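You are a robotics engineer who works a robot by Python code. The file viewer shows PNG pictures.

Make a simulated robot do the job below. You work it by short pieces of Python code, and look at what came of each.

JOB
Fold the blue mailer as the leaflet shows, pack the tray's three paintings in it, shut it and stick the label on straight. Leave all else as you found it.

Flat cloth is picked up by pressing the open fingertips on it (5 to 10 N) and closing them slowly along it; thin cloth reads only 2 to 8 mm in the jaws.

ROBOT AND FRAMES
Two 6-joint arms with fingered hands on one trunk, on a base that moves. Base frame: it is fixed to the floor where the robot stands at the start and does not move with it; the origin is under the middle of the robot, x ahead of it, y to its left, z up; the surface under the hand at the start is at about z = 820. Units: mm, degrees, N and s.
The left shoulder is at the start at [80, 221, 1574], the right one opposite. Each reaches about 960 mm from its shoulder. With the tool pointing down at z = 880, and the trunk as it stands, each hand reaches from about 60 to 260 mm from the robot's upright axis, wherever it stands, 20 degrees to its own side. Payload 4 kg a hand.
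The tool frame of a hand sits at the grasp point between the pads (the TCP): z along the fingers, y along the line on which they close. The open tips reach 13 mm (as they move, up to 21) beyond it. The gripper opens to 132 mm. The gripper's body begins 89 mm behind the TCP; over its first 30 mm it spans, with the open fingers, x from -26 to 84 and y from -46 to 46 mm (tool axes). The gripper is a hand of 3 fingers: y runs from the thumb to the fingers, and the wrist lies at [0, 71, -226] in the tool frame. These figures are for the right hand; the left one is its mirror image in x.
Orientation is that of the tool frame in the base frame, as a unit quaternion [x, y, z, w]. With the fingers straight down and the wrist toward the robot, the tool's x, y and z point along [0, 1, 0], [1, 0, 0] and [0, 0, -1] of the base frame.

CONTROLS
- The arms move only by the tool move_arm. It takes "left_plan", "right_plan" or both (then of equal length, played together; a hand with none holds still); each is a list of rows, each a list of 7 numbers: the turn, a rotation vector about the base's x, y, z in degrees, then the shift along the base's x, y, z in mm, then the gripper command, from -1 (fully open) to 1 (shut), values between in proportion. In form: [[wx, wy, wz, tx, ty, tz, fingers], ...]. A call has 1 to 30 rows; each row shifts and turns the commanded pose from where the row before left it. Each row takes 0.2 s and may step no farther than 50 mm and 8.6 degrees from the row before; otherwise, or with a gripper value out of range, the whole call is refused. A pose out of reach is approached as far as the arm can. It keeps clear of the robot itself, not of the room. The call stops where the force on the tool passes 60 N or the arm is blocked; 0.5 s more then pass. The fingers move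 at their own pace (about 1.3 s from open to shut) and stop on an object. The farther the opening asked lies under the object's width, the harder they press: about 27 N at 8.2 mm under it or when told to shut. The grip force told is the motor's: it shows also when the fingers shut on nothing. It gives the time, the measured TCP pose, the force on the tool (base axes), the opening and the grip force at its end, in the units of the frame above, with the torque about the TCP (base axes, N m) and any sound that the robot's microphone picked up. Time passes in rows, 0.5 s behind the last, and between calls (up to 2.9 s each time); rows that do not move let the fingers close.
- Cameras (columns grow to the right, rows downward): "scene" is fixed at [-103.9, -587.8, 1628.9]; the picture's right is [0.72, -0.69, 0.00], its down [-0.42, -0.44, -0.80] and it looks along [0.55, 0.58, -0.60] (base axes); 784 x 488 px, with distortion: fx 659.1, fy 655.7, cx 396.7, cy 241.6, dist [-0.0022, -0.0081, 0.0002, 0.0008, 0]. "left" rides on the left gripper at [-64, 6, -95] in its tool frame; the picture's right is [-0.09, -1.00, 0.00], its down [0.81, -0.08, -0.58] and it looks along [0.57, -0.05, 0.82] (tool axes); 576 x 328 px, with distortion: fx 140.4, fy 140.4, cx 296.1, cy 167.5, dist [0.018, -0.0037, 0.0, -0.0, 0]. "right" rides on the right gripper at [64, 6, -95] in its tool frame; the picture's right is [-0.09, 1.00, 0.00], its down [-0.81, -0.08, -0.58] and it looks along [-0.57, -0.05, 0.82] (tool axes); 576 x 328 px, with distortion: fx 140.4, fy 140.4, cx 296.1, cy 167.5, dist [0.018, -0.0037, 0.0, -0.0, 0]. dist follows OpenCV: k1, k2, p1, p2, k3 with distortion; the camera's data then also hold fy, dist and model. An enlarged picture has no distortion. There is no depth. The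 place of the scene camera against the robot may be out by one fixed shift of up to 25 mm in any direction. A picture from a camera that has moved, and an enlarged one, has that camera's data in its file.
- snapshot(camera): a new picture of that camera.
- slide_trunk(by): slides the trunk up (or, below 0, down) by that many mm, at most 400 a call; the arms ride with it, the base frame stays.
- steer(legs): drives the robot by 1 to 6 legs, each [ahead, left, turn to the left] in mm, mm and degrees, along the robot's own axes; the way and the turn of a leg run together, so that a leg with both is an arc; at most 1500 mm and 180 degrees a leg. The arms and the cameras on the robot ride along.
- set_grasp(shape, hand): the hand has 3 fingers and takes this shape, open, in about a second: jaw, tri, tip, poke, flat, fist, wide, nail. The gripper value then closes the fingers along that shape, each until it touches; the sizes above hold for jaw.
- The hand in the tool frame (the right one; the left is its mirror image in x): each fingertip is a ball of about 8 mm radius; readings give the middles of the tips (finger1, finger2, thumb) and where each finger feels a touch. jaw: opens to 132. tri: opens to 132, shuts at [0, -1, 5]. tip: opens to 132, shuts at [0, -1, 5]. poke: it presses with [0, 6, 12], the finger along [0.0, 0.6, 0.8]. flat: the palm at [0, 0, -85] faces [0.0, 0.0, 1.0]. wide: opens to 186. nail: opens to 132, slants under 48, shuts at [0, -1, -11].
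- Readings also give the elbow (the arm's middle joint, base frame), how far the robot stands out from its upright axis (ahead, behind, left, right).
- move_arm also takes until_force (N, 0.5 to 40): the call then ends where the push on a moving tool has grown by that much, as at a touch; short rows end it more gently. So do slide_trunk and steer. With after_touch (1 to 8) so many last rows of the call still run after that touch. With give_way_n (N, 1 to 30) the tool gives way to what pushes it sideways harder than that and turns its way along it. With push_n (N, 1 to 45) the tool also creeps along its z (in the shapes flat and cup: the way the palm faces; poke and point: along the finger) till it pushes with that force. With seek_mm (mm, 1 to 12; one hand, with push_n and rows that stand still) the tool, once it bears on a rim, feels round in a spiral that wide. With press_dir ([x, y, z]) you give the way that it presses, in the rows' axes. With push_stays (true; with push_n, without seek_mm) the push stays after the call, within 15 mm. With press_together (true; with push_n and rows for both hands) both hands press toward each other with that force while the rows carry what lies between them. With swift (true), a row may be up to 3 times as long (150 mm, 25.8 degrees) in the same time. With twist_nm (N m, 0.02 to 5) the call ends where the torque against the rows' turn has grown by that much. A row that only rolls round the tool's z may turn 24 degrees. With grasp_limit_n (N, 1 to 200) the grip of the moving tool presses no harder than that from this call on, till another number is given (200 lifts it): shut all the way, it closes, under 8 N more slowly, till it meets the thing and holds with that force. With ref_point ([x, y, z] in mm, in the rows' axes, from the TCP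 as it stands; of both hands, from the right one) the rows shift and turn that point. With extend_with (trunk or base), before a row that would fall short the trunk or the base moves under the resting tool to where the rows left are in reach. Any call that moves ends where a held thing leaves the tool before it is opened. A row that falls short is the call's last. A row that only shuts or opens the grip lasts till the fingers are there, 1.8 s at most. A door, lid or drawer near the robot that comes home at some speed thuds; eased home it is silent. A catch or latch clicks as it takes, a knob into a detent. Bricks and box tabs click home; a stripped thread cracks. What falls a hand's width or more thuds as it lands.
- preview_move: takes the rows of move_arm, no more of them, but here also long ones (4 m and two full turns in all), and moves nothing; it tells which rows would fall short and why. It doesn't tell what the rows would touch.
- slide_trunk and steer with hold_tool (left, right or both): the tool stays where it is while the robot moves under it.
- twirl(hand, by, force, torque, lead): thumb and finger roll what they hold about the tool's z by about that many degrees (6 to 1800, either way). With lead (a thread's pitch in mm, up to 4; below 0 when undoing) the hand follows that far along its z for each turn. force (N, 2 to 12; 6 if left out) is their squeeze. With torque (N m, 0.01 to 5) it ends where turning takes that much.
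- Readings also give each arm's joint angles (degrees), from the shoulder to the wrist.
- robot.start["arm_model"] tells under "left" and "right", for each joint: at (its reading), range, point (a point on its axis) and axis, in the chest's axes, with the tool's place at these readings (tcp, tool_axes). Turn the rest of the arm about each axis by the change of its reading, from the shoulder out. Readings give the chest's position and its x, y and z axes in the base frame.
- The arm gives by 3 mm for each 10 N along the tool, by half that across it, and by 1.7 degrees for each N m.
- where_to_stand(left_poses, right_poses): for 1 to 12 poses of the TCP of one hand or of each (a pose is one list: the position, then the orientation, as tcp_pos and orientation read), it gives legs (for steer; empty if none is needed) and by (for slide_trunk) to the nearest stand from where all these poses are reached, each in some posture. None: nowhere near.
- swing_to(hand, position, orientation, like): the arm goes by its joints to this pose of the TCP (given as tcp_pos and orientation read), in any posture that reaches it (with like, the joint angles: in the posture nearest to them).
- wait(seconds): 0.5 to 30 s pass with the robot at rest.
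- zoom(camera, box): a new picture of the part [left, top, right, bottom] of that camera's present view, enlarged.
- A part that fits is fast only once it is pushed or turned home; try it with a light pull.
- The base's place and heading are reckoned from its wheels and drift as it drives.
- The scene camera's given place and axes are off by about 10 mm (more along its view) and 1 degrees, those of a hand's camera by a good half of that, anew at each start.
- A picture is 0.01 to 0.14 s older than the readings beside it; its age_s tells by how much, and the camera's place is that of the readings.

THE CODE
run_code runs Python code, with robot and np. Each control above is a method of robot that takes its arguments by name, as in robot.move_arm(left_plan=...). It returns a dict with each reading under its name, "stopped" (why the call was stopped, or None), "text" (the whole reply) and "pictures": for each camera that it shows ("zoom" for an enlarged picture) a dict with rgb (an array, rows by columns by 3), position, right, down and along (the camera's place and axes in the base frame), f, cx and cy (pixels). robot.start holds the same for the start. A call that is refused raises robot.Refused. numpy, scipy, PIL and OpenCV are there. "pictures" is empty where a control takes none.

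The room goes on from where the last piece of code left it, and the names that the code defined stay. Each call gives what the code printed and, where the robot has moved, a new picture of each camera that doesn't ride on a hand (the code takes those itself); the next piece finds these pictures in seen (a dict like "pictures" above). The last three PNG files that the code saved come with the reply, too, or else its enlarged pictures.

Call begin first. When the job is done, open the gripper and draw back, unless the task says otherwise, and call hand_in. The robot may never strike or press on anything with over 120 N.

Request:
begin()

```text
The code runs in /workdir/runs/start0.
clock: 0.0
left_tcp_pos: [443.2, 595.0, 971.3]
left_orientation: [0.707, 0.707, -0.001, 0.0]
left_force: [0.1, 0.0, 0.6]
left_wrist_torque: [-0.01, 0.02, 0.01]
left_grip_width: 131.9
left_grasp_force: 0.1
left_shape: jaw
left_fingertips: [[-11.5, 74.6, 5.3], [12.3, 73.5, 5.0], [-0.2, -74.9, 3.8]]
left_joint angles: [40.9, 32.5, 0.0, 50.6, -27.1, -112.9, -44.9]
left_elbow: [258.6, 373.2, 1275.3]
right_tcp_pos: [610.6, -282.2, 971.1]
right_orientation: [0.707, 0.707, -0.001, 0.0]
right_force: [0.4, 0.3, 1.0]
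right_wrist_torque: [0.01, 0.04, -0.01]
right_grip_width: 132.0
right_grasp_force: 0.1
right_shape: jaw
right_fingertips: [[11.9, 73.5, 4.5], [-11.9, 73.5, 4.5], [0.1, -73.9, 4.4]]
right_joint angles: [6.0, 41.4, 0.0, 34.8, -4.3, -115.8, -6.5]
right_elbow: [355.7, -246.1, 1318.4]
trunk travel left (down, up): [-826.0, 14.0]
robot x, y, heading: [-2.3, 3.9, -0.3]
stands out: [738.0, 290.0, 649.0, 325.0]
chest position: [5.3, 1.4, 1573.3]
chest axes: [[1.0, 0.0, -0.0031], [0.0, 1.0, -0.0008], [0.0031, 0.0008, 1.0]]
at 0 s; pictures: scene
```

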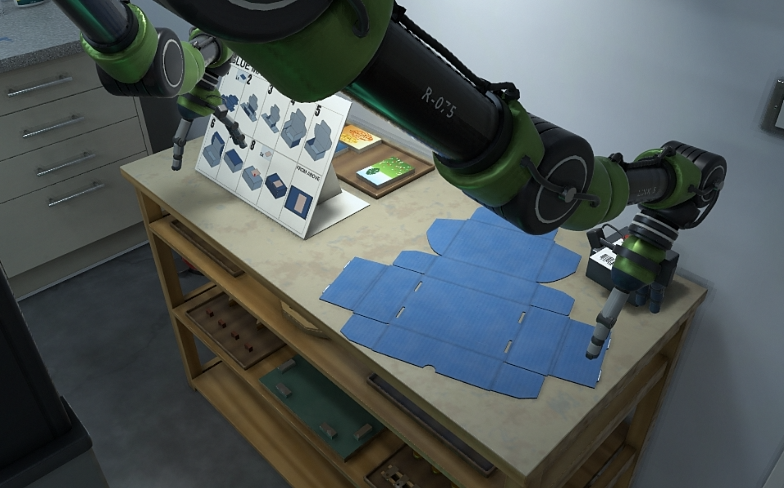

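```python
from PIL import Image
import cv2, json
def save(p,name):
    Image.fromarray(np.asarray(p['rgb']).astype(np.uint8)).save(name)
r=robot.zoom(camera='scene',box=[180,40,370,250]); save(r['pictures']['zoom'],'a.png')
print(r['text'])
for c in ['left','right']:
    r=robot.snapshot(camera=c); save(r['pictures'][c],c+'.png'); print({k:v for k,v in r['pictures'][c].items() if k!='rgb'})
print({k:v for k,v in robot.start.items() if k not in('pictures','text')})
```

```text
2.31 times; it has an f, cx and cy of its own
{'position': array([ 449.1,  531.1, 1066.2]), 'right': array([-0.9957, -0.0924,  0.0012]), 'down': array([-0.075 ,  0.815 ,  0.5746]), 'along': array([-0.054 ,  0.572 , -0.8184]), 'f': 140.4, 'cx': 296.1, 'cy': 167.5, 'fy': 140.4, 'dist': array([ 0.018 , -0.0037,  0.    , -0.    ,  0.    ]), 'model': 'radial', 'age_s': 0.081}
{'position': array([ 614.8, -220.6, 1065.5]), 'right': array([ 9.958e-01, -9.170e-02, -7.000e-04]), 'down': array([-0.0746, -0.8137,  0.5766]), 'along': array([-0.0533, -0.5741, -0.817 ]), 'f': 140.4, 'cx': 296.1, 'cy': 167.5, 'fy': 140.4, 'dist': array([ 0.018 , -0.0037,  0.    , -0.    ,  0.    ]), 'model': 'radial', 'age_s': 0.098}
{'stopped': None, 'clock': 0.0, 'left_tcp_pos': [443.2, 595.0, 971.3], 'left_orientation': [0.707, 0.707, -0.001, 0.0], 'left_force': [0.1, 0.0, 0.6], 'left_wrist_torque': [-0.01, 0.02, 0.01], 'left_grip_width': 131.9, 'left_grasp_force': 0.1, 'left_shape': 'jaw', 'left_fingertips': [[-11.5, 74.6, 5.3], [12.3, 73.5, 5.0], [-0.2, -74.9, 3.8]], 'left_joint angles': [40.9, 32.5, 0.0, 50.6, -27.1, -112.9, -44.9], 'left_elbow': [258.6, 373.2, 1275.3], 'right_tcp_pos': [610.6, -282.2, 971.1], 'right_orientation': [0.707, 0.707, -0.001, 0.0], 'right_force': [0.4, 0.3, 1.0], 'right_wrist_torque': [0.01, 0.04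, -0.01], 'right_grip_width': 132.0, 'right_grasp_force': 0.1, 'right_shape': 'jaw', 'right_fingertips': [[11.9, 73.5, 4.5], [-11.9, 73.5, 4.5], [0.1, -73.9, 4.4]], 'right_joint angles': [6.0, 41.4, 0.0, 34.8, -4.3, -115.8, -6.5], 'right_elbow': [355.7, -246.1, 1318.4], 'trunk travel left (down, up)': [-826.0, 14.0], 'robot x, y, heading': [-2.3, 3.9, -0.3], 'stands out': [738.0, 290.0, 649.0, 325.0], 'chest position': [5.3, 1.4, 1573.3], 'chest axes': [[1.0, 0.0, -0.0031], [0.0, 1.0, -0.0008], [0.0031, 0.0008, 1.0]], 'arm_model': {'left': {'at': [40.89, 32.48, 0.0, 50.64, -27.08, -112.9, -44.86], 'range': [[-107.0, 107.0], [-66.0, 124.0], [0.0, 0.0], [2.0, 147.0], [-164.0, 164.0], [-115.0, 115.0], [-172.0, 172.0]], 'point': [[74.7, 219.4, 104.2], [75.0, 219.5, 0.6], [121.0, 259.1, -94.2], [252.4, 372.5, -294.7], [331.2, 440.7, -345.2], [505.8, 591.9, -372.4], [461.2, 591.9, -426.3]], 'axis': [[-0.0031, -0.0008, 1.0], [0.6547, -0.7559, 0.0014], [0.0, 0.0, 0.0], [0.6547, -0.7559, 0.0014], [-0.7508, -0.6501, 0.117], [0.5431, -0.7084, -0.4509], [0.6385, -0.0004, 0.7696]], 'slides': [False, False, False, False, False, False, False], 'tcp': [436.4, 592.0, -598.4], 'tool_axes': [[-0.0002, 1.0, 0.0007], [1.0, 0.0002, 0.0056], [0.0056, 0.0007, -1.0]]}, 'right': {'at': [5.98, 41.4, 0.0, 34.76, -4.25, -115.84, -6.45], 'range': [[-107.0, 107.0], [-66.0, 124.0], [0.0, 0.0], [2.0, 147.0], [-164.0, 164.0], [-115.0, 115.0], [-172.0, 172.0]], 'point': [[74.7, -222.2, 103.8], [75.0, -222.1, 0.2], [149.3, -229.8, -84.0], [350.8, -250.7, -255.2], [447.7, -260.8, -317.9], [672.4, -284.3, -372.8], [627.7, -284.2, -426.7]], 'axis': [[0.0031, 0.0008, -1.0], [-0.1042, -0.9946, -0.0012], [0.0, 0.0, 0.0], [-0.1042, -0.9946, -0.0012], [0.9664, -0.101, -0.2362], [-0.0865, -0.9937, 0.0709], [-0.639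, 0.0007, -0.7692]], 'slides': [False, False, False, False, False, False, False], 'tcp': [602.8, -284.1, -598.8], 'tool_axes': [[0.0001, 1.0, 0.0009], [1.0, -0.0001, 0.0049], [0.0049, 0.0009, -1.0]]}}}
at 0 s; pictures: a.png, left.png, right.png
```

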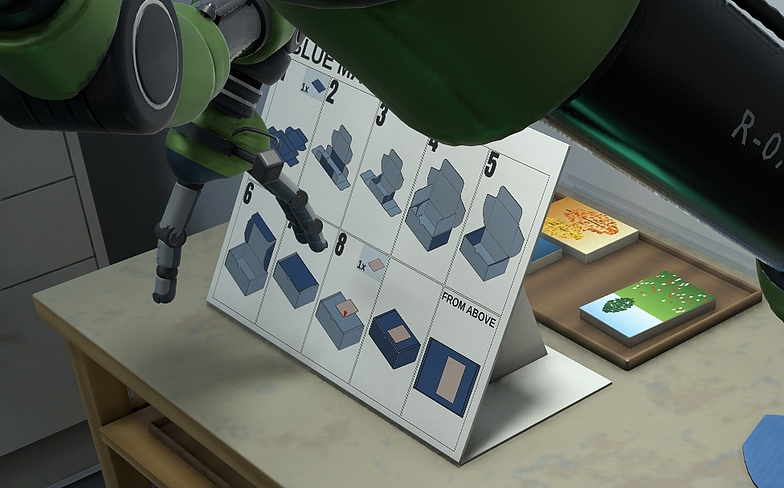

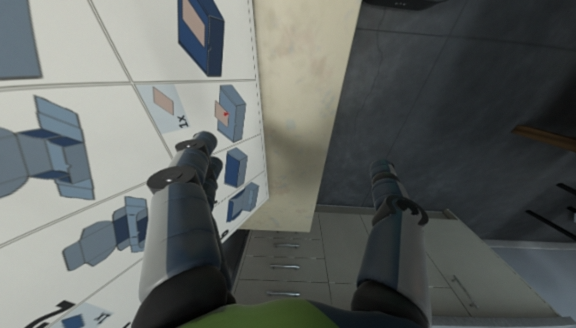

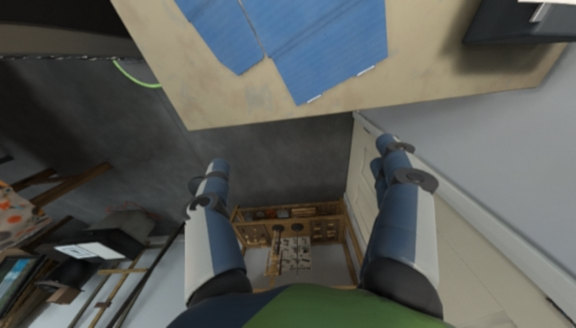

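```python
from scipy.spatial.transform import Rotation as R
def Z(cam,box,name):
    r=robot.zoom(camera=cam,box=box); p=r['pictures']['zoom']; save(p,name); return p
z1=Z('scene',[240,90,345,170],'a.png')
z2=Z('scene',[200,130,320,235],'b.png')
z3=Z('scene',[310,195,630,410],'c.png')
```

```text
at 0 s; pictures: a.png, b.png, c.png
```

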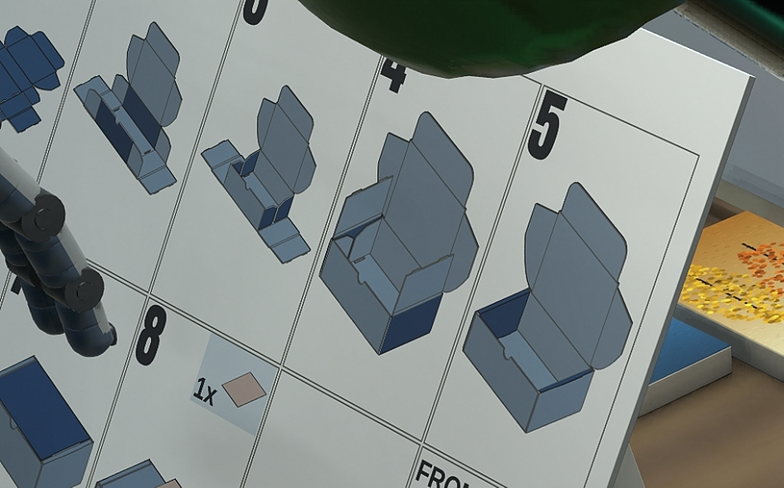

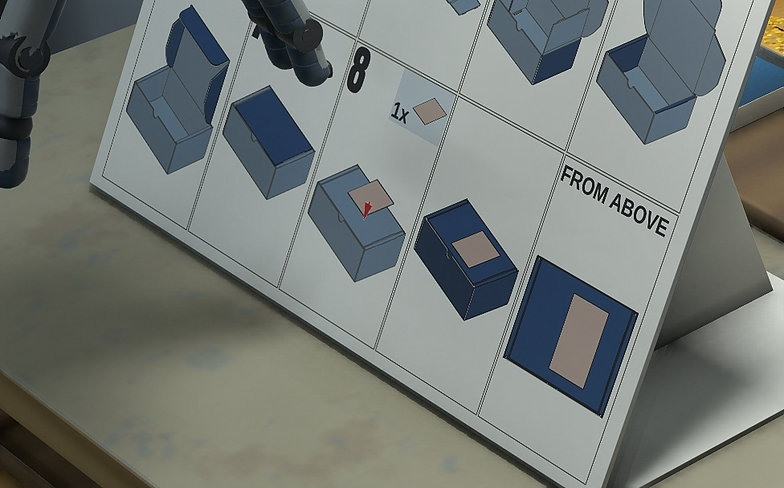

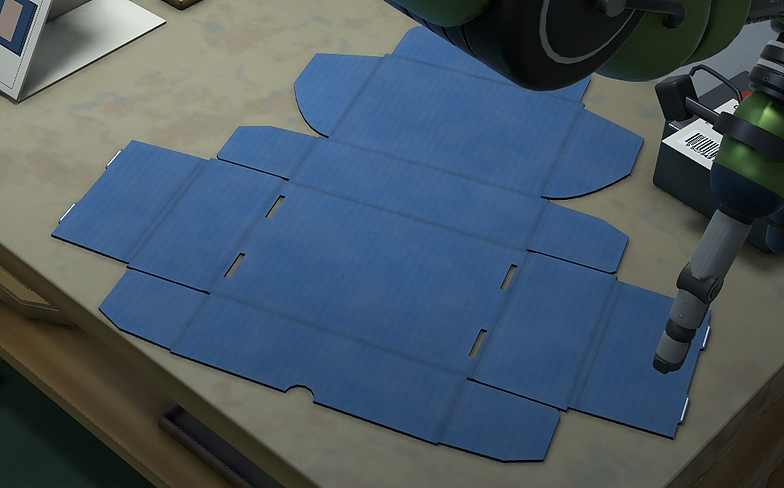

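```python
def ray(p,u,v):
    fx=p['f']; fy=p.get('fy',fx)
    if p.get('dist') is not None and np.any(np.array(p['dist'])!=0):
        K=np.array([[fx,0,p['cx']],[0,fy,p['cy']],[0,0,1.]])
        x,y=cv2.undistortPointsIter(np.array([[[u,v]]],float),K,np.array(p['dist'],float),None,None,(3,50,1e-8))[0,0]
    else:
        x=(u-p['cx'])/fx; y=(v-p['cy'])/fy
    d=np.array(p['right'])*x+np.array(p['down'])*y+np.array(p['along'])
    return np.array(p['position'],float),d/np.linalg.norm(d)
def onz(p,u,v,z=820):
    o,d=ray(p,u,v); return o+d*(z-o[2])/d[2]
def proj(p,X):
    X=np.atleast_2d(np.array(X,float))-np.array(p['position'])
    c=np.stack([X@np.array(p['right']),X@np.array(p['down']),X@np.array(p['along'])],1)
    fx=p['f']; fy=p.get('fy',fx)
    K=np.array([[fx,0,p['cx']],[0,fy,p['cy']],[0,0,1.]])
    d=np.array(p['dist'],float) if p.get('dist') is not None else np.zeros(5)
    return cv2.projectPoints(c,np.zeros(3),np.zeros(3),K,d)[0][:,0]
def tri(obs):
    A=np.zeros((3,3));b=np.zeros(3)
    for p,u,v in obs:
        o,d=ray(p,u,v); M=np.eye(3)-np.outer(d,d); A+=M;b+=M@o
    X=np.linalg.solve(A,b)
    return X,[round(float(np.linalg.norm(np.cross(X-ray(p,u,v)[0],ray(p,u,v)[1]))),1) for p,u,v in obs]
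np.set_printoptions(precision=1,suppress=True,linewidth=150)
pts={'baseFL':(209,293),'baseFR':(469,379),'baseBR':(528,250),'baseBL':(289,181),'frontL':(171,352),'frontR':(438,443),'backL':(328,137),'backR':(542,198),'lidL':(384,56),'lidR':(584,105),'LsideF':(51,236),'LsideB':(132,140),'RsideF':(675,437),'RsideB':(711,312)}
for k,v in pts.items(): print(k,onz(z3,*v,822))
s0=robot.start['pictures']['scene']
print({k:v for k,v in s0.items() if k!='rgb'})
for k,v in {'tabFL':(120,168),'tabFR':(527,478),'tabBR':(708,289),'leafL':(194,169),'leafR':(303,239),'leafback':(369,205),'tray':(377,197),'tray2':(434,167),'disp':(586,275)}.items(): print(k,onz(s0,*v,820))
```

```text
baseFL [460.   19.8 822. ]
baseFR [ 535.2 -174.8  822. ]
baseBR [ 677.  -120.6  822. ]
baseBL [600.7  70.9 822. ]
frontL [397.4  -5.9 822. ]
frontR [ 473.3 -197.3  822. ]
backL [668.2  89.2 822. ]
backR [736.7 -89.9 822. ]
lidL [796.2 136.9 822. ]
lidR [868.5 -38.4 822. ]
LsideF [412.9 155.5 822. ]
LsideB [541.7 204.6 822. ]
RsideF [ 596.2 -307.8  822. ]
RsideB [ 721.3 -259.1  822. ]
{'position': array([-103.9, -587.8, 1628.9]), 'right': array([ 0.7, -0.7,  0. ]), 'down': array([-0.4, -0.4, -0.8]), 'along': array([ 0.6,  0.6, -0.6]), 'f': 659.1, 'cx': 396.7, 'cy': 241.6, 'fy': 655.7, 'dist': array([-0., -0.,  0.,  0.,  0.]), 'model': 'radial', 'age_s': 0.081}
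tabFL [362.1 856.5 820. ]
tabFR [ 390.7 -331.2  820. ]
tabBR [ 953.2 -321.   820. ]
leafL [487.8 729.2 820. ]
leafR [504.9 324.5 820. ]
leafback [686.1 324.3 820. ]
tray [720.6 335.9 820. ]
tray2 [908.2 338.7 820. ]
disp [ 824.3 -141.2  820. ]
at 0 s; pictures: none, as the robot has not moved
```

```python
S={'last':robot.start}
G={'left':-1.0,'right':-1.0}
def upd(r):
    if 'left_tcp_pos' in r: S['last']=r
    return r
def pos(h): return np.array(S['last'][h+'_tcp_pos'],float)
def rot(h): return R.from_quat(S['last'][h+'_orientation'])
def st(r=None,hs=('left','right')):
    r=r or S['last']
    for h in hs:
        M=R.from_quat(r[h+'_orientation']).as_matrix()
        print(h,np.array(r[h+'_tcp_pos']),'y',np.round(M[:,1],2).tolist(),'z',np.round(M[:,2],2).tolist(),'F',r[h+'_force'],'w',r[h+'_grip_width'],'g',r[h+'_grasp_force'],'J',r[h+'_joint angles'])
    ex=[l for l in r.get('text','').split('\n') if not l.startswith(('left_','right_','chest','stands','robot x','trunk travel','clock'))]
    print('t',r['clock'],'stopped',r['stopped'],ex)
def rows_for(p0,R0,wps,step=40,ang=7.5):
    # wps: list of (pos,Rot,grip,n or None)
    out=[]
    for p1,R1,g,n in wps:
        p1=np.array(p1,float); rv=(R1*R0.inv()).as_rotvec(degrees=True); d=p1-p0
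        k=n or max(1,int(np.ceil(max(np.linalg.norm(d)/step,np.linalg.norm(rv)/ang))))
        out+=[list(rv/k)+list(d/k)+[g]]*k
        p0,R0=p1,R1
    return [[float(x) for x in r] for r in out]
def play(L=None,Rr=None,**kw):
    n=max(len(L or []),len(Rr or []))
    if L: L=L+[[0]*6+[L[-1][6]]]*(n-len(L))
    if Rr: Rr=Rr+[[0]*6+[Rr[-1][6]]]*(n-len(Rr))
    for i in range(0,n,30):
        a={}
        if L: a['left_plan']=L[i:i+30]; G['left']=a['left_plan'][-1][6]
        if Rr: a['right_plan']=Rr[i:i+30]; G['right']=a['right_plan'][-1][6]
        r=upd(robot.move_arm(**a,**kw))
        if r['stopped']: break
    return r
def go(h,p=None,Rt=None,g=None,step=40,ang=7.5,n=None,**kw):
    p=pos(h) if p is None else p; Rt=rot(h) if Rt is None else Rt; g=G[h] if g is None else g
    rows=rows_for(pos(h),rot(h),[(p,Rt,g,n)],step,ang)
    return play(**{('L' if h=='left' else 'Rr'):rows},**kw)
def mv(h,d,g=None,step=40,n=None,**kw):
    return go(h,pos(h)+np.array(d,float),None,g,step,n=n,**kw)
def frame(z,y):
    z=np.array(z,float);z/=np.linalg.norm(z); y=np.array(y,float); y-=z*(y@z); y/=np.linalg.norm(y)
    return R.from_matrix(np.stack([np.cross(y,z),y,z],1))
def down(yaw): return frame([0,0,-1],[np.cos(np.radians(yaw)),np.sin(np.radians(yaw)),0])
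def snap(c,name=None):
    p=robot.snapshot(camera=c)['pictures'][c]
    if name: save(p,name)
    return p
r=mv('left',[-100,0,0]); r=mv('left',[0,0,130]); st(r)
print(r['text'])
r=mv('right',[-250,-150,130]); st(r)
```

```text
left [386.7 596.9 971.1] y [1.0, -0.0, -0.0] z [-0.0, -0.0, -1.0] F [-0.8, 0.1, 0.3] w 131.9 g 0.1 J [45.1, 24.2, 0.0, 64.0, -30.2, -115.4, -51.6]
right [ 610.6 -282.2  971.1] y [1.0, -0.0, -0.0] z [-0.0, -0.0, -1.0] F [-0.6, 0.1, 0.6] w 132.0 g 0.1 J [6.0, 41.5, 0.0, 34.5, -4.3, -115.8, -6.4]
t 1.9 stopped None ['left hand out of reach, approached as far as the arm can: row 1 (row 1: joint 5 at its end (1 is at the shoulder); short by 33.0 mm and 0.0 degrees)', "left joints allow a turn about the tool's z of: [120.0, 0.0]"]
clock: 1.9
left_tcp_pos: [386.7, 596.9, 971.1]
left_orientation: [0.707, 0.707, -0.001, 0.0]
left_force: [-0.8, 0.1, 0.3]
left_wrist_torque: [0.02, -0.01, -0.01]
left_grip_width: 131.9
left_grasp_force: 0.1
left_shape: jaw
left_fingertips: [[-11.5, 74.6, 5.3], [12.3, 73.5, 5.0], [-0.2, -74.9, 3.8]]
left_joint angles: [45.1, 24.2, 0.0, 64.0, -30.2, -115.4, -51.6]
left_elbow: [214.1, 352.9, 1244.5]
left hand out of reach, approached as far as the arm can: row 1 (row 1: joint 5 at its end (1 is at the shoulder); short by 33.0 mm and 0.0 degrees)
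right_tcp_pos: [610.6, -282.2, 971.1]
right_orientation: [0.707, 0.707, -0.001, 0.0]
right_force: [-0.6, 0.1, 0.6]
right_wrist_torque: [-0.02, 0.04, -0.01]
right_grip_width: 132.0
right_grasp_force: 0.1
right_shape: jaw
right_fingertips: [[11.9, 73.5, 4.5], [-11.9, 73.5, 4.5], [0.1, -73.9, 4.4]]
right_joint angles: [6.0, 41.5, 0.0, 34.5, -4.3, -115.8, -6.4]
right_elbow: [354.6, -251.2, 1319.0]
left joints allow a turn about the tool's z of: [120.0, 0.0]
trunk travel left (down, up): [-826.0, 14.0]
robot x, y, heading: [-2.3, 3.9, -0.3]
stands out: [738.0, 290.0, 652.0, 325.0]
chest position: [5.2, 0.9, 1573.0]
chest axes: [[1.0, 0.0, -0.0031], [0.0, 1.0, -0.0008], [0.0031, 0.0008, 1.0]]
left [385.7 595.1 970.8] y [1.0, -0.0, -0.0] z [-0.0, -0.0, -1.0] F [-0.9, -0.2, 0.4] w 131.9 g 0.0 J [45.1, 24.2, 0.0, 64.0, -30.2, -115.4, -51.6]
right [ 610.2 -282.2  971. ] y [1.0, -0.0, -0.0] z [-0.0, -0.0, -1.0] F [-0.6, -0.1, -0.1] w 132.0 g 0.1 J [6.0, 41.5, 0.0, 34.5, -4.3, -115.8, -6.4]
t 2.4 stopped None ['right hand out of reach, approached as far as the arm can: row 1 (row 1: joint 5 at its end (1 is at the shoulder); short by 39.0 mm and 0.0 degrees)', "right joints allow a turn about the tool's z of: [180.0, -160.0]"]
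at 2 s; pictures: scene
```

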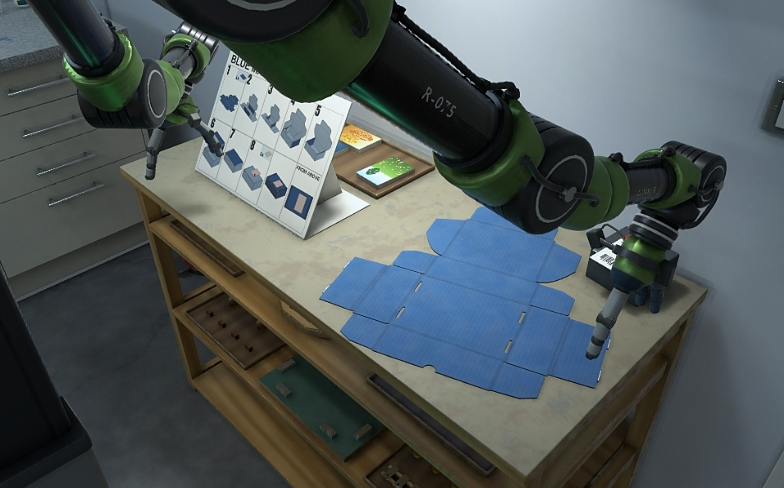

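```python
from scipy.optimize import least_squares
AM=robot.start['arm_model']
def fk(h,q,chest=None,full=False):
    m=AM[h]; Rm=np.eye(3); t=np.zeros(3); P=[]
    for i in range(7):
        p=np.array(m['point'][i]); P.append(Rm@p+t)
        a=np.array(m['axis'][i])
        if np.linalg.norm(a)<.5: continue
        Ri=R.from_rotvec(a/np.linalg.norm(a)*np.radians(q[i]-m['at'][i])).as_matrix()
        t=t+Rm@(p-Ri@p); Rm=Rm@Ri
    tcp=Rm@np.array(m['tcp'])+t; A=Rm@np.array(m['tool_axes']).T
    c=np.array(S['last']['chest position']) if chest is None else np.array(chest); C=np.array(S['last']['chest axes']).T
    if full: return C@tcp+c, C@A, [C@p+c for p in P]
    return C@tcp+c, C@A
IDX=[0,1,3,4,5,6]
def ik(h,p,Rt,q0=None,chest=None):
    q0=np.array(S['last'][h+'_joint angles'] if q0 is None else q0,float)
    rg=np.array(AM[h]['range'])[IDX]; M=Rt.as_matrix()
    def f(x):
        q=np.zeros(7); q[IDX]=x; t,A=fk(h,q,chest)
        return np.r_[t-p,(A-M).ravel()*200]
    s=least_squares(f,np.clip(q0[IDX],rg[:,0]+.01,rg[:,1]-.01),bounds=(rg[:,0],rg[:,1]),max_nfev=60)
    q=np.zeros(7); q[IDX]=s.x
    return q,float(np.linalg.norm(s.fun))
for h in ['left','right']:
    print(fk(h,S['last'][h+'_joint angles']))
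for h,p in [('right',[560,-120,850]),('left',[520,60,850])]:
  for yaw in range(-180,180,30):
    best=[]
    for q0 in ([10,30,0,60,0,-60,0],[10,30,0,60,0,-60,150],[10,30,0,60,0,-60,-150]):
        q,e=ik(h,np.array(p),down(yaw),q0); best.append((e,q))
    e,q=min(best,key=lambda a:a[0]); print(h,yaw,q,round(e,1))
```

```text
(array([383. , 594.9, 972.4]), array([[-0.,  1.,  0.],
       [ 1.,  0., -0.],
       [-0.,  0., -1.]]))
(array([ 605.6, -284.2,  972.4]), array([[ 0.,  1., -0.],
       [ 1., -0., -0.],
       [-0., -0., -1.]]))
right -180 [ -13.9   10.4    0.    62.6  -15.6  -34.9 -156.4] 0.0
right -150 [ -8.9  10.9   0.   62.1  22.5 -37.1 145.2] 0.0
right -120 [ -5.1  15.1   0.   56.1  40.9 -53.4 105.3] 0.0
right -90 [ -3.6  22.7   0.   44.7  42.8 -70.6  77.7] 0.0
right -60 [ -4.4  34.9   0.   23.4  36.  -80.4  51.1] 0.0
right -30 [ -7.   41.6   0.   12.1  22.8 -86.1  28.7] 13.8
right 0 [-10.5  42.2   0.   12.1   6.7 -91.1   8.3] 22.4
right 30 [-14.1  42.1   0.   12.1 -10.1 -90.5 -12.6] 21.4
right 60 [-17.4  41.4   0.   12.1 -25.8 -84.4 -32.8] 10.9
right 90 [-19.7  31.4   0.   29.9 -37.9 -79.8 -57.1] 0.0
right 120 [-20.1  20.9   0.   47.6 -43.3 -67.4 -83. ] 0.0
right 150 [ -18.1   14.     0.    57.8  -38.8  -49.7 -112. ] 0.0
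left -180 [ -23.5    7.1    0.    67.   -24.   -39.  -142.5] 0.0
left -150 [ -27.3   11.3    0.    61.5  -40.7  -56.1 -104.3] 0.0
left -120 [-28.7  18.2   0.   51.7 -42.  -73.9 -77.7] 0.0
left -90 [-27.7  27.    0.   37.6 -34.7 -86.7 -53.3] 0.0
left -60 [-25.   40.7   0.   12.1 -21.7 -87.3 -27.2] 1.6
left -30 [-21.3  41.3   0.   12.1  -5.6 -91.9  -6.9] 9.6
left 0 [-17.4  41.2   0.   12.1  11.1 -91.   13.8] 7.9
left 30 [-14.   34.7   0.   23.7  26.5 -89.6  36.3] 0.0
left 60 [-11.8  23.9   0.   42.8  37.9 -83.2  61.5] 0.0
left 90 [-11.5  15.7   0.   55.4  42.7 -68.3  86. ] 0.0
left 120 [-13.8   9.6   0.   63.8  37.4 -49.8 115.1] 0.0
left 150 [-18.3   6.5   0.   67.8  13.  -35.6 160.3] 0.0
at 2 s; pictures: none, as the robot has not moved
```

```python
def prev(h,p,Rt):
    rows=rows_for(pos(h),rot(h),[(p,Rt,G[h],None)])
    r=robot.preview_move(**{h+'_plan':rows[:30]}); print(r['text'])
def swing(h,p,Rt,like=None):
    kw={} if like is None else {'like':[float(x) for x in like]}
    return upd(robot.swing_to(hand=h,position=[float(x) for x in p],orientation=[float(x) for x in Rt.as_quat()],**kw))
def tz(t,az):
    t,az=np.radians([t,az]); return np.array([np.sin(t)*np.cos(az),np.sin(t)*np.sin(az),-np.cos(t)])
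RL=frame(tz(30,0),[0,-1,0])
print(ik('left',np.array([370,540,1020]),RL))
prev('left',[370,540,1020],RL)
RR=down(90)
print(ik('right',np.array([480,-100,1000]),RR))
RR=frame(tz(10,0),[0,1,0])
print(ik('right',np.array([480,-100,1000]),RR))
prev('right',[480,-100,1000],RR)
```

```text
(array([  54.6,  -11.6,    0. ,  110.8,   -4.5,  -50.9, -132.2]), 0.0052748262723113564)
every row is in reach
left fingertips at the last pose, as now bent (base frame): [[362.0, 467.0, 1010.0], [383.0, 467.0, 1022.0], [372.0, 616.0, 1017.0]]
(array([ -25.6,    9.6,    0. ,   89.4,  -39.1, -113.2,  -75.7]), 0.00430082060337599)
(array([ -28. ,    4.2,    0. ,   95.5,  -41.5, -108. ,  -68.7]), 0.004300547275254169)
right hand would fall short: row 1, 2, 3, 4, 5, 6, 7, 8, 9, 10, 11, 12, 13 (row 1: joint 5 at its end (1 is at the shoulder); short by 16.0 mm and 6.0 degrees; another posture of the arm reaches the last pose; with extend_with the robot looks for a place from which the rows are in reach)
right fingertips at the last pose, as now bent (base frame): [[466.0, -29.0, 995.0], [490.0, -29.0, 999.0], [478.0, -178.0, 998.0]]
at 2 s; pictures: scene
```

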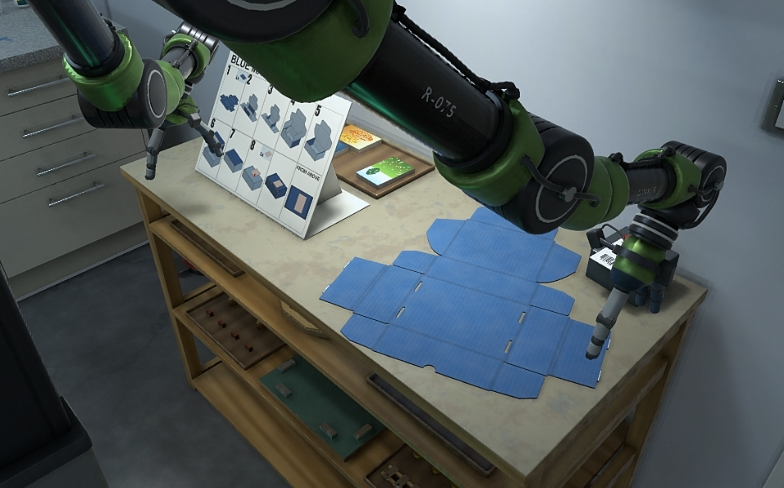

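```python
r=go('left',[370,540,1020],RL); st(r,['left'])
q,e=ik('right',np.array([480,-100,1000]),RR)
r=swing('right',[480,-100,1000],RR,q); st(r,['right'])
pl=snap('left','left.png'); pr=snap('right','right.png')
```

```text
left [ 369.1  540.6 1020.8] y [-0.01, -1.0, 0.0] z [0.5, -0.01, -0.87] F [0.1, 0.7, -0.7] w 131.9 g 0.0 J [55.3, -11.9, 0.0, 111.1, -3.2, -50.8, -133.7]
t 5.7 stopped None ["left joints allow a turn about the tool's z of: [20.0, -100.0]"]
right [481.  -99.4 999.9] y [-0.0, 1.0, 0.0] z [0.17, 0.0, -0.98] F [0.8, 0.3, -0.4] w 132.0 g 0.1 J [-27.9, 3.9, 0.0, 95.9, -41.4, -107.8, -68.8]
t 8.9 stopped None []
at 9 s; pictures: scene, left.png, right.png
```

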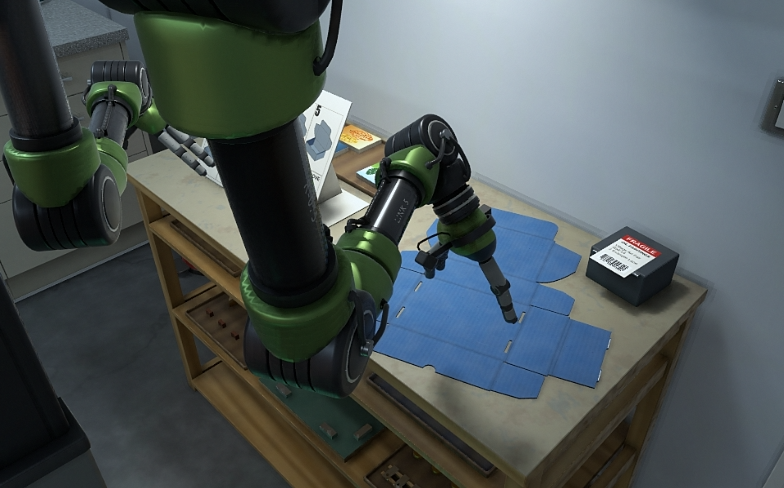

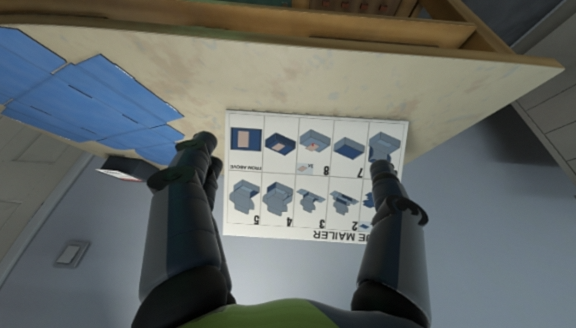

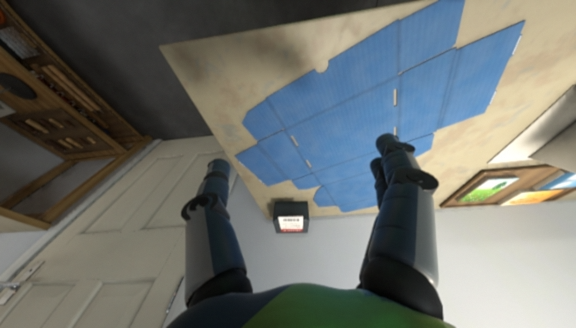

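```python
r=mv('left',[0,45,0])
def Zr(cam,box,name,k=2):
    p=robot.zoom(camera=cam,box=box)['pictures']['zoom']; Image.fromarray(np.rot90(p['rgb'],k).copy()).save(name); return p
pl=snap('left')
print(proj(pl,[[504,324,820],[488,729,820]]))
a=Zr('left',[185,100,405,250],'a.png')
b=Zr('left',[285,165,385,230],'b.png')
c=Zr('left',[200,165,300,230],'c.png')
print(a['rgb'].shape)
```

```text
[[175.1  99.4]
 [360.9 111.2]]
(326, 576, 3)
at 11 s; pictures: scene, a.png, b.png, c.png
```

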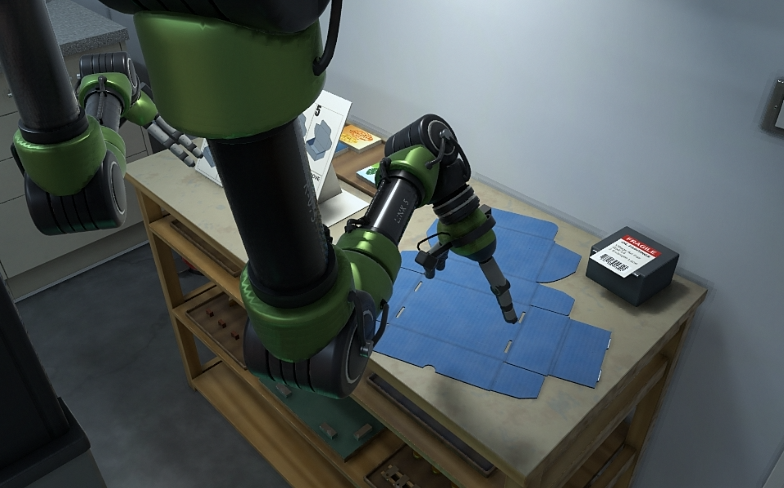

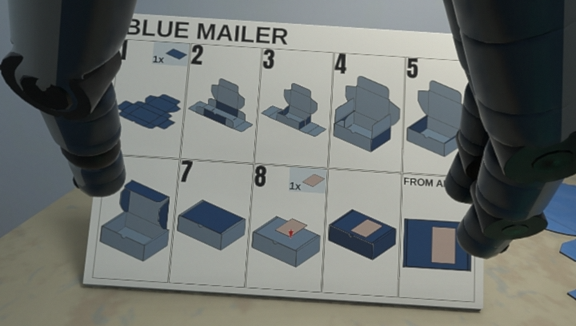

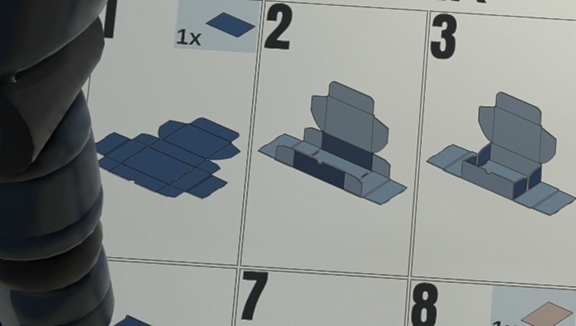

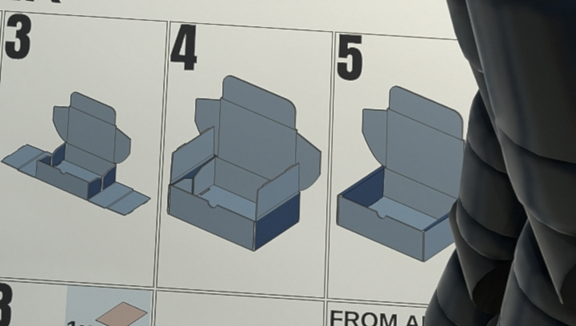

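```python
r=mv('left',[30,-110,0])
pl=snap('left')
uv=proj(pl,[[504,324,820],[488,729,820]]); print(uv)
u=uv[0][0]
a=Zr('left',[int(u-10),105,int(u+86),175],'a.png')
b=Zr('left',[int(u+70),105,int(u+166),175],'b.png')
c=Z('scene',[575,215,690,310],'c.png')
```

```text
[[221.4  93.1]
 [420.6 105.4]]
at 12 s; pictures: scene, a.png, b.png, c.png
```

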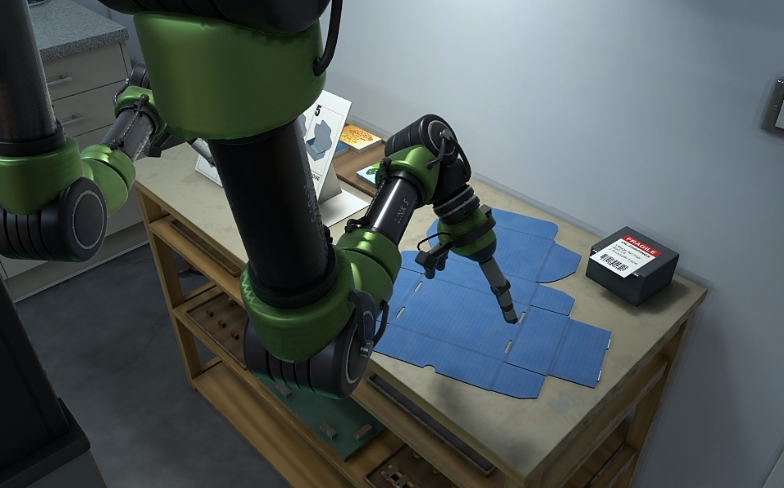

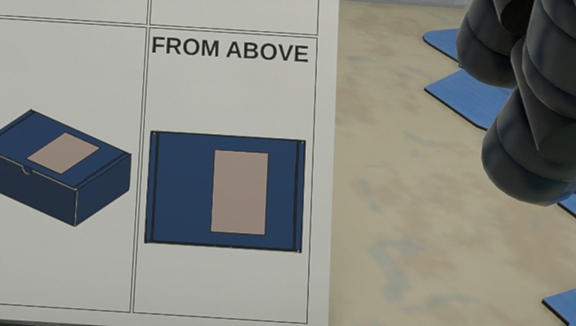

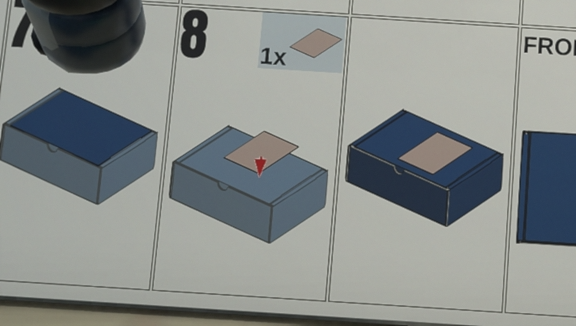

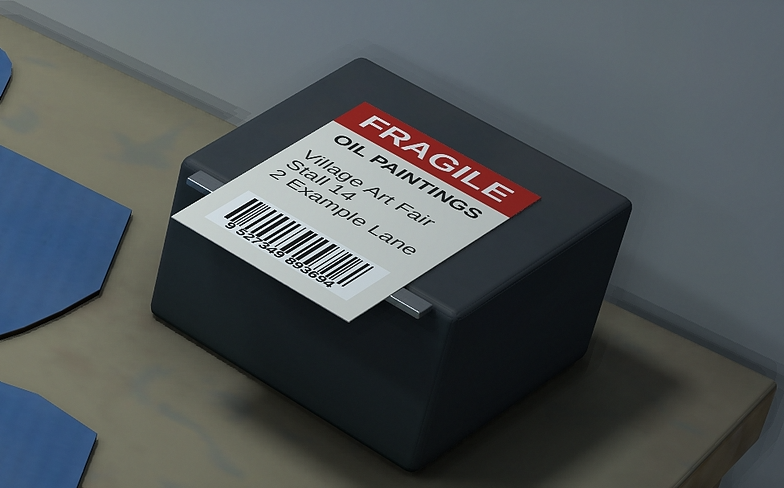

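```python
H=cv2.getPerspectiveTransform(np.float32([[145,243],[301,252],[305,141],[151,131]]),np.float32([[0,0],[1,0],[1,1],[0,1]]))
print(np.round(cv2.perspectiveTransform(np.float32([[[212,232],[265,235],[268,153],[215,150]]]),H),3).tolist())
def tiles(cam,X,k=3):
    p=snap(cam); h,w=p['rgb'].shape[:2]
    uv=proj(p,X); u0,v0=np.clip(uv.min(0),0,[w,h]); u1,v1=np.clip(uv.max(0),0,[w,h])
    tw,th=w/k,h/k; out=[p]
    nx=max(1,int(np.ceil((u1-u0)/(tw*.92)))); ny=max(1,int(np.ceil((v1-v0)/(th*.92))))
    for i in range(nx):
        for j in range(ny):
            a=np.clip(u0+(u1-u0)*(i+.5)/nx-tw/2,0,w-tw); b=np.clip(v0+(v1-v0)*(j+.5)/ny-th/2,0,h-th)
            out.append(robot.zoom(camera=cam,box=[int(a),int(b),int(a+tw),int(b+th)])['pictures']['zoom'])
    return out
def plane_img(pics,O,U,V,nu,nv):
    uu,vv=np.meshgrid(np.arange(nu),np.arange(nv))
    X=np.array(O)+uu.reshape(-1,1)*np.array(U)+vv.reshape(-1,1)*np.array(V)
    out=np.zeros((nv,nu,3),np.uint8)
    for p in pics:
        D=X-p['position']; c=np.stack([D@p['right'],D@p['down'],D@p['along']],1)
        x=c[:,0]/c[:,2]; y=c[:,1]/c[:,2]; r2=x*x+y*y
        d=p.get('dist'); 
        s=1+d[0]*r2+d[1]*r2*r2 if d is not None else 1
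        mu=(x*s*p['f']+p['cx']).reshape(nv,nu).astype(np.float32); mv_=(y*s*p.get('fy',p['f'])+p['cy']).reshape(nv,nu).astype(np.float32)
        h,w=p['rgb'].shape[:2]
        m=(mu>=0)&(mu<w-1)&(mv_>=0)&(mv_<h-1)&(c[:,2]>0).reshape(nv,nu)&(r2<6).reshape(nv,nu)
        im=cv2.remap(np.asarray(p['rgb'],np.uint8),mu,mv_,cv2.INTER_LINEAR); out[m]=im[m]
    return out
def ortho(pics,z,xr,yr,s=1.5,name=None,grid=50):
    nu=int((yr[1]-yr[0])*s); nv=int((xr[1]-xr[0])*s)
    im=plane_img(pics,[xr[1],yr[1],z],[0,-1/s,0],[-1/s,0,0],nu,nv)
    if grid:
        for x in range(int(np.ceil(xr[0]/grid)*grid),int(xr[1])+1,grid):
            v=int(round((xr[1]-x)*s)); cv2.putText(im,str(x),(2,v-2),0,.4,(255,255,0),1)
            for y in range(int(np.ceil(yr[0]/grid)*grid),int(yr[1])+1,grid):
                u=int(round((yr[1]-y)*s)); cv2.drawMarker(im,(u,v),(255,255,0),cv2.MARKER_CROSS,6,1)
        for y in range(int(np.ceil(yr[0]/grid)*grid),int(yr[1])+1,grid):
            u=int(round((yr[1]-y)*s)); cv2.putText(im,str(y),(u+2,12),0,.4,(255,255,0),1)
    if name: Image.fromarray(im).save(name)
    return im
def top(cam,z,xr,yr,s=1.5,name='a.png',k=3,grid=50):
    X=[[x,y,z] for x in np.linspace(*xr,4) for y in np.linspace(*yr,4)]
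    T=tiles(cam,X,k); ortho(T,z,xr,yr,s,name,grid); return T
RR=frame(tz(20,0),[0,1,0])
print(ik('right',np.array([680,-50,1040]),RR))
r=go('right',[680,-50,1040],RR); st(r,['right'])
T1=top('right',822,[350,960],[-350,250],1.6,'a.png')
```

```text
[[[0.4230000078678131, 0.13099999725818634], [0.7639999985694885, 0.13199999928474426], [0.7620000243186951, 0.8690000176429749], [0.4180000126361847, 0.8659999966621399]]]
(array([-24.8,  32.8,   0. ,  58.7, -43.9, -93. , -59.7]), 0.0037067504147010066)
right [ 678.4  -49.5 1042. ] y [0.0, 1.0, 0.0] z [0.34, -0.0, -0.94] F [0.5, -0.6, -0.2] w 132.0 g 0.1 J [-24.9, 31.7, 0.0, 61.2, -44.1, -94.2, -60.5]
t 13.9 stopped None ["right joints allow a turn about the tool's z of: [240.0, -100.0]"]
at 14 s; pictures: scene, a.png
```

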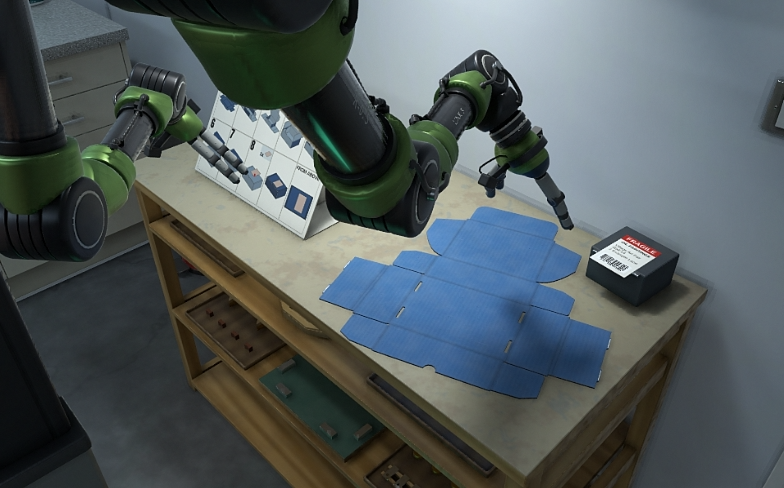

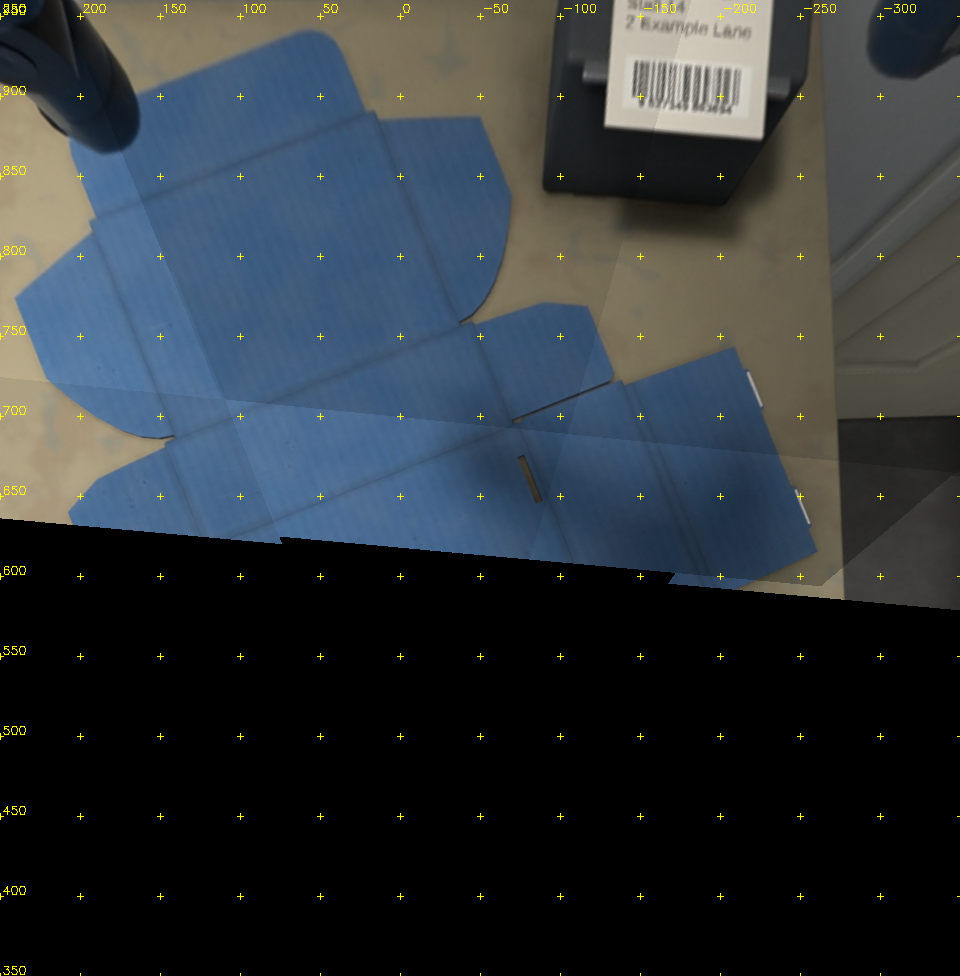

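```python
RR=frame(tz(10,0),[0,1,0])
r=go('right',[490,-20,990],RR); st(r,['right'])
T2=top('right',822,[350,760],[-300,300],1.6,'a.png')
zs=Z('scene',[310,195,630,410],'c.png')
```

```text
right [492.2 -23.1 988. ] y [0.0, 1.0, -0.0] z [0.18, -0.0, -0.98] F [-0.1, 0.8, 0.6] w 132.0 g 0.2 J [-36.0, 11.6, 0.0, 84.2, -39.8, -109.9, -59.4]
t 15.5 stopped None ["right joints allow a turn about the tool's z of: [10.0, -110.0]"]
at 15 s; pictures: scene, a.png, c.png
```

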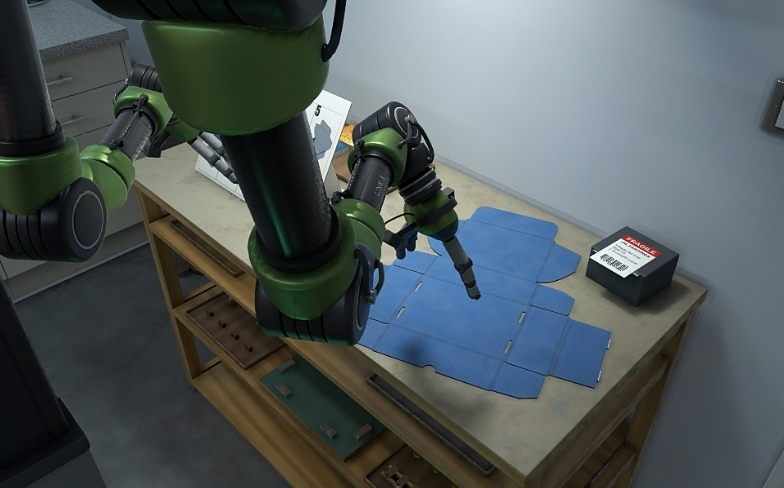

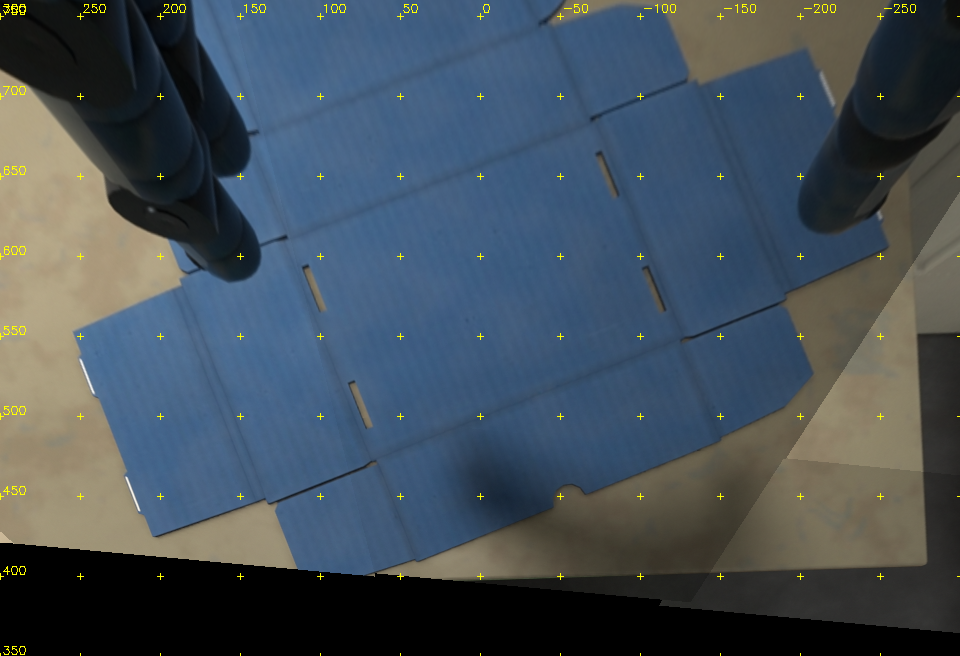

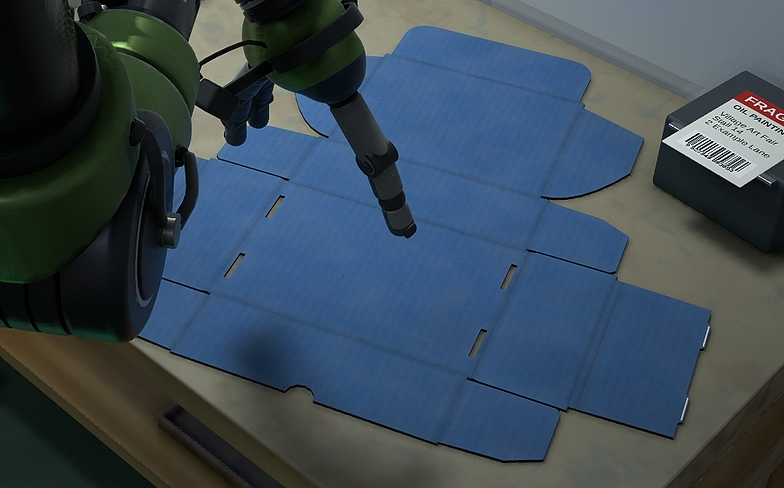

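```python
def tips(h,r=None):
    r=r or S['last']; return np.array(r[h+'_tcp_pos'])+R.from_quat(r[h+'_orientation']).apply(np.array(r[h+'_fingertips']))
def touch(h,d,f=2,step=3,**kw):
    d=np.array(d,float); n=int(min(30,np.ceil(np.linalg.norm(d)/step)))
    return mv(h,d,n=n,until_force=f,**kw)
RR=down(110)
r=go('right',[450,-220,900],RR,g=1); st(r,['right'])
r=go('right',[450,-220,850],RR,g=1)
r=touch('right',[0,0,-30],2,2); st(r,['right']); print(tips('right'),r['right_fingertips'])
r=mv('right',[0,0,30]); r=go('right',[570,-30,850],RR)
r=touch('right',[0,0,-30],2,2); st(r,['right']); print(tips('right'))
r=mv('right',[0,0,20])
pr=snap('right','right.png')
```

```text
right [ 446.  -217.3  899.9] y [-0.34, 0.94, 0.0] z [-0.01, 0.0, -1.0] F [0.6, 0.7, 0.6] w 91.5 g 0.0 J [-11.4, -4.0, 0.0, 88.5, -40.0, -80.4, -93.4]
t 17.3 stopped None ["right joints allow a turn about the tool's z of: [60.0, -60.0]"]
right [ 453.5 -221.8  830.8] y [-0.34, 0.94, -0.0] z [0.0, 0.0, -1.0] F [-0.1, -0.4, -0.2] w 0.0 g 26.8 J [-10.7, 0.1, 0.0, 72.2, -42.4, -70.5, -85.2]
t 21.8 stopped stopped in row 11 (right hand): the force on the tool changed by as much as was asked; the commanded pose now lies on the row's line, as far along as the tool got ["right joints allow a turn about the tool's z of: [280.0, -60.0]", "stopped in row 11 (right hand): the force on the tool changed by as much as was asked; the commanded pose now lies on the row's line, as far along as the tool got"]
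[[ 441.8 -224.2  828.8]
 [ 464.  -216.4  828. ]
 [ 453.8 -221.3  831. ]] [[11.8, 1.8, 2.0], [-11.7, 1.5, 2.8], [-0.5, 0.4, -0.2]]
right [562.3 -42.1 845.6] y [-0.34, 0.94, 0.0] z [-0.0, 0.0, -1.0] F [0.3, 0.0, -0.6] w 0.0 g 27.0 J [-28.1, 40.0, 0.0, 12.6, -43.5, -66.7, -59.0]
t 25.9 stopped None ['right hand out of reach, approached as far as the arm can: row 3 (row 3: the arm is stretched; short by 3.0 mm and 0.0 degrees)', "right joints allow a turn about the tool's z of: [0.0, 0.0]"]
[[550.6 -44.4 843.6]
 [572.8 -36.7 842.8]
 [562.6 -41.6 845.8]]
at 27 s; pictures: scene, right.png
```

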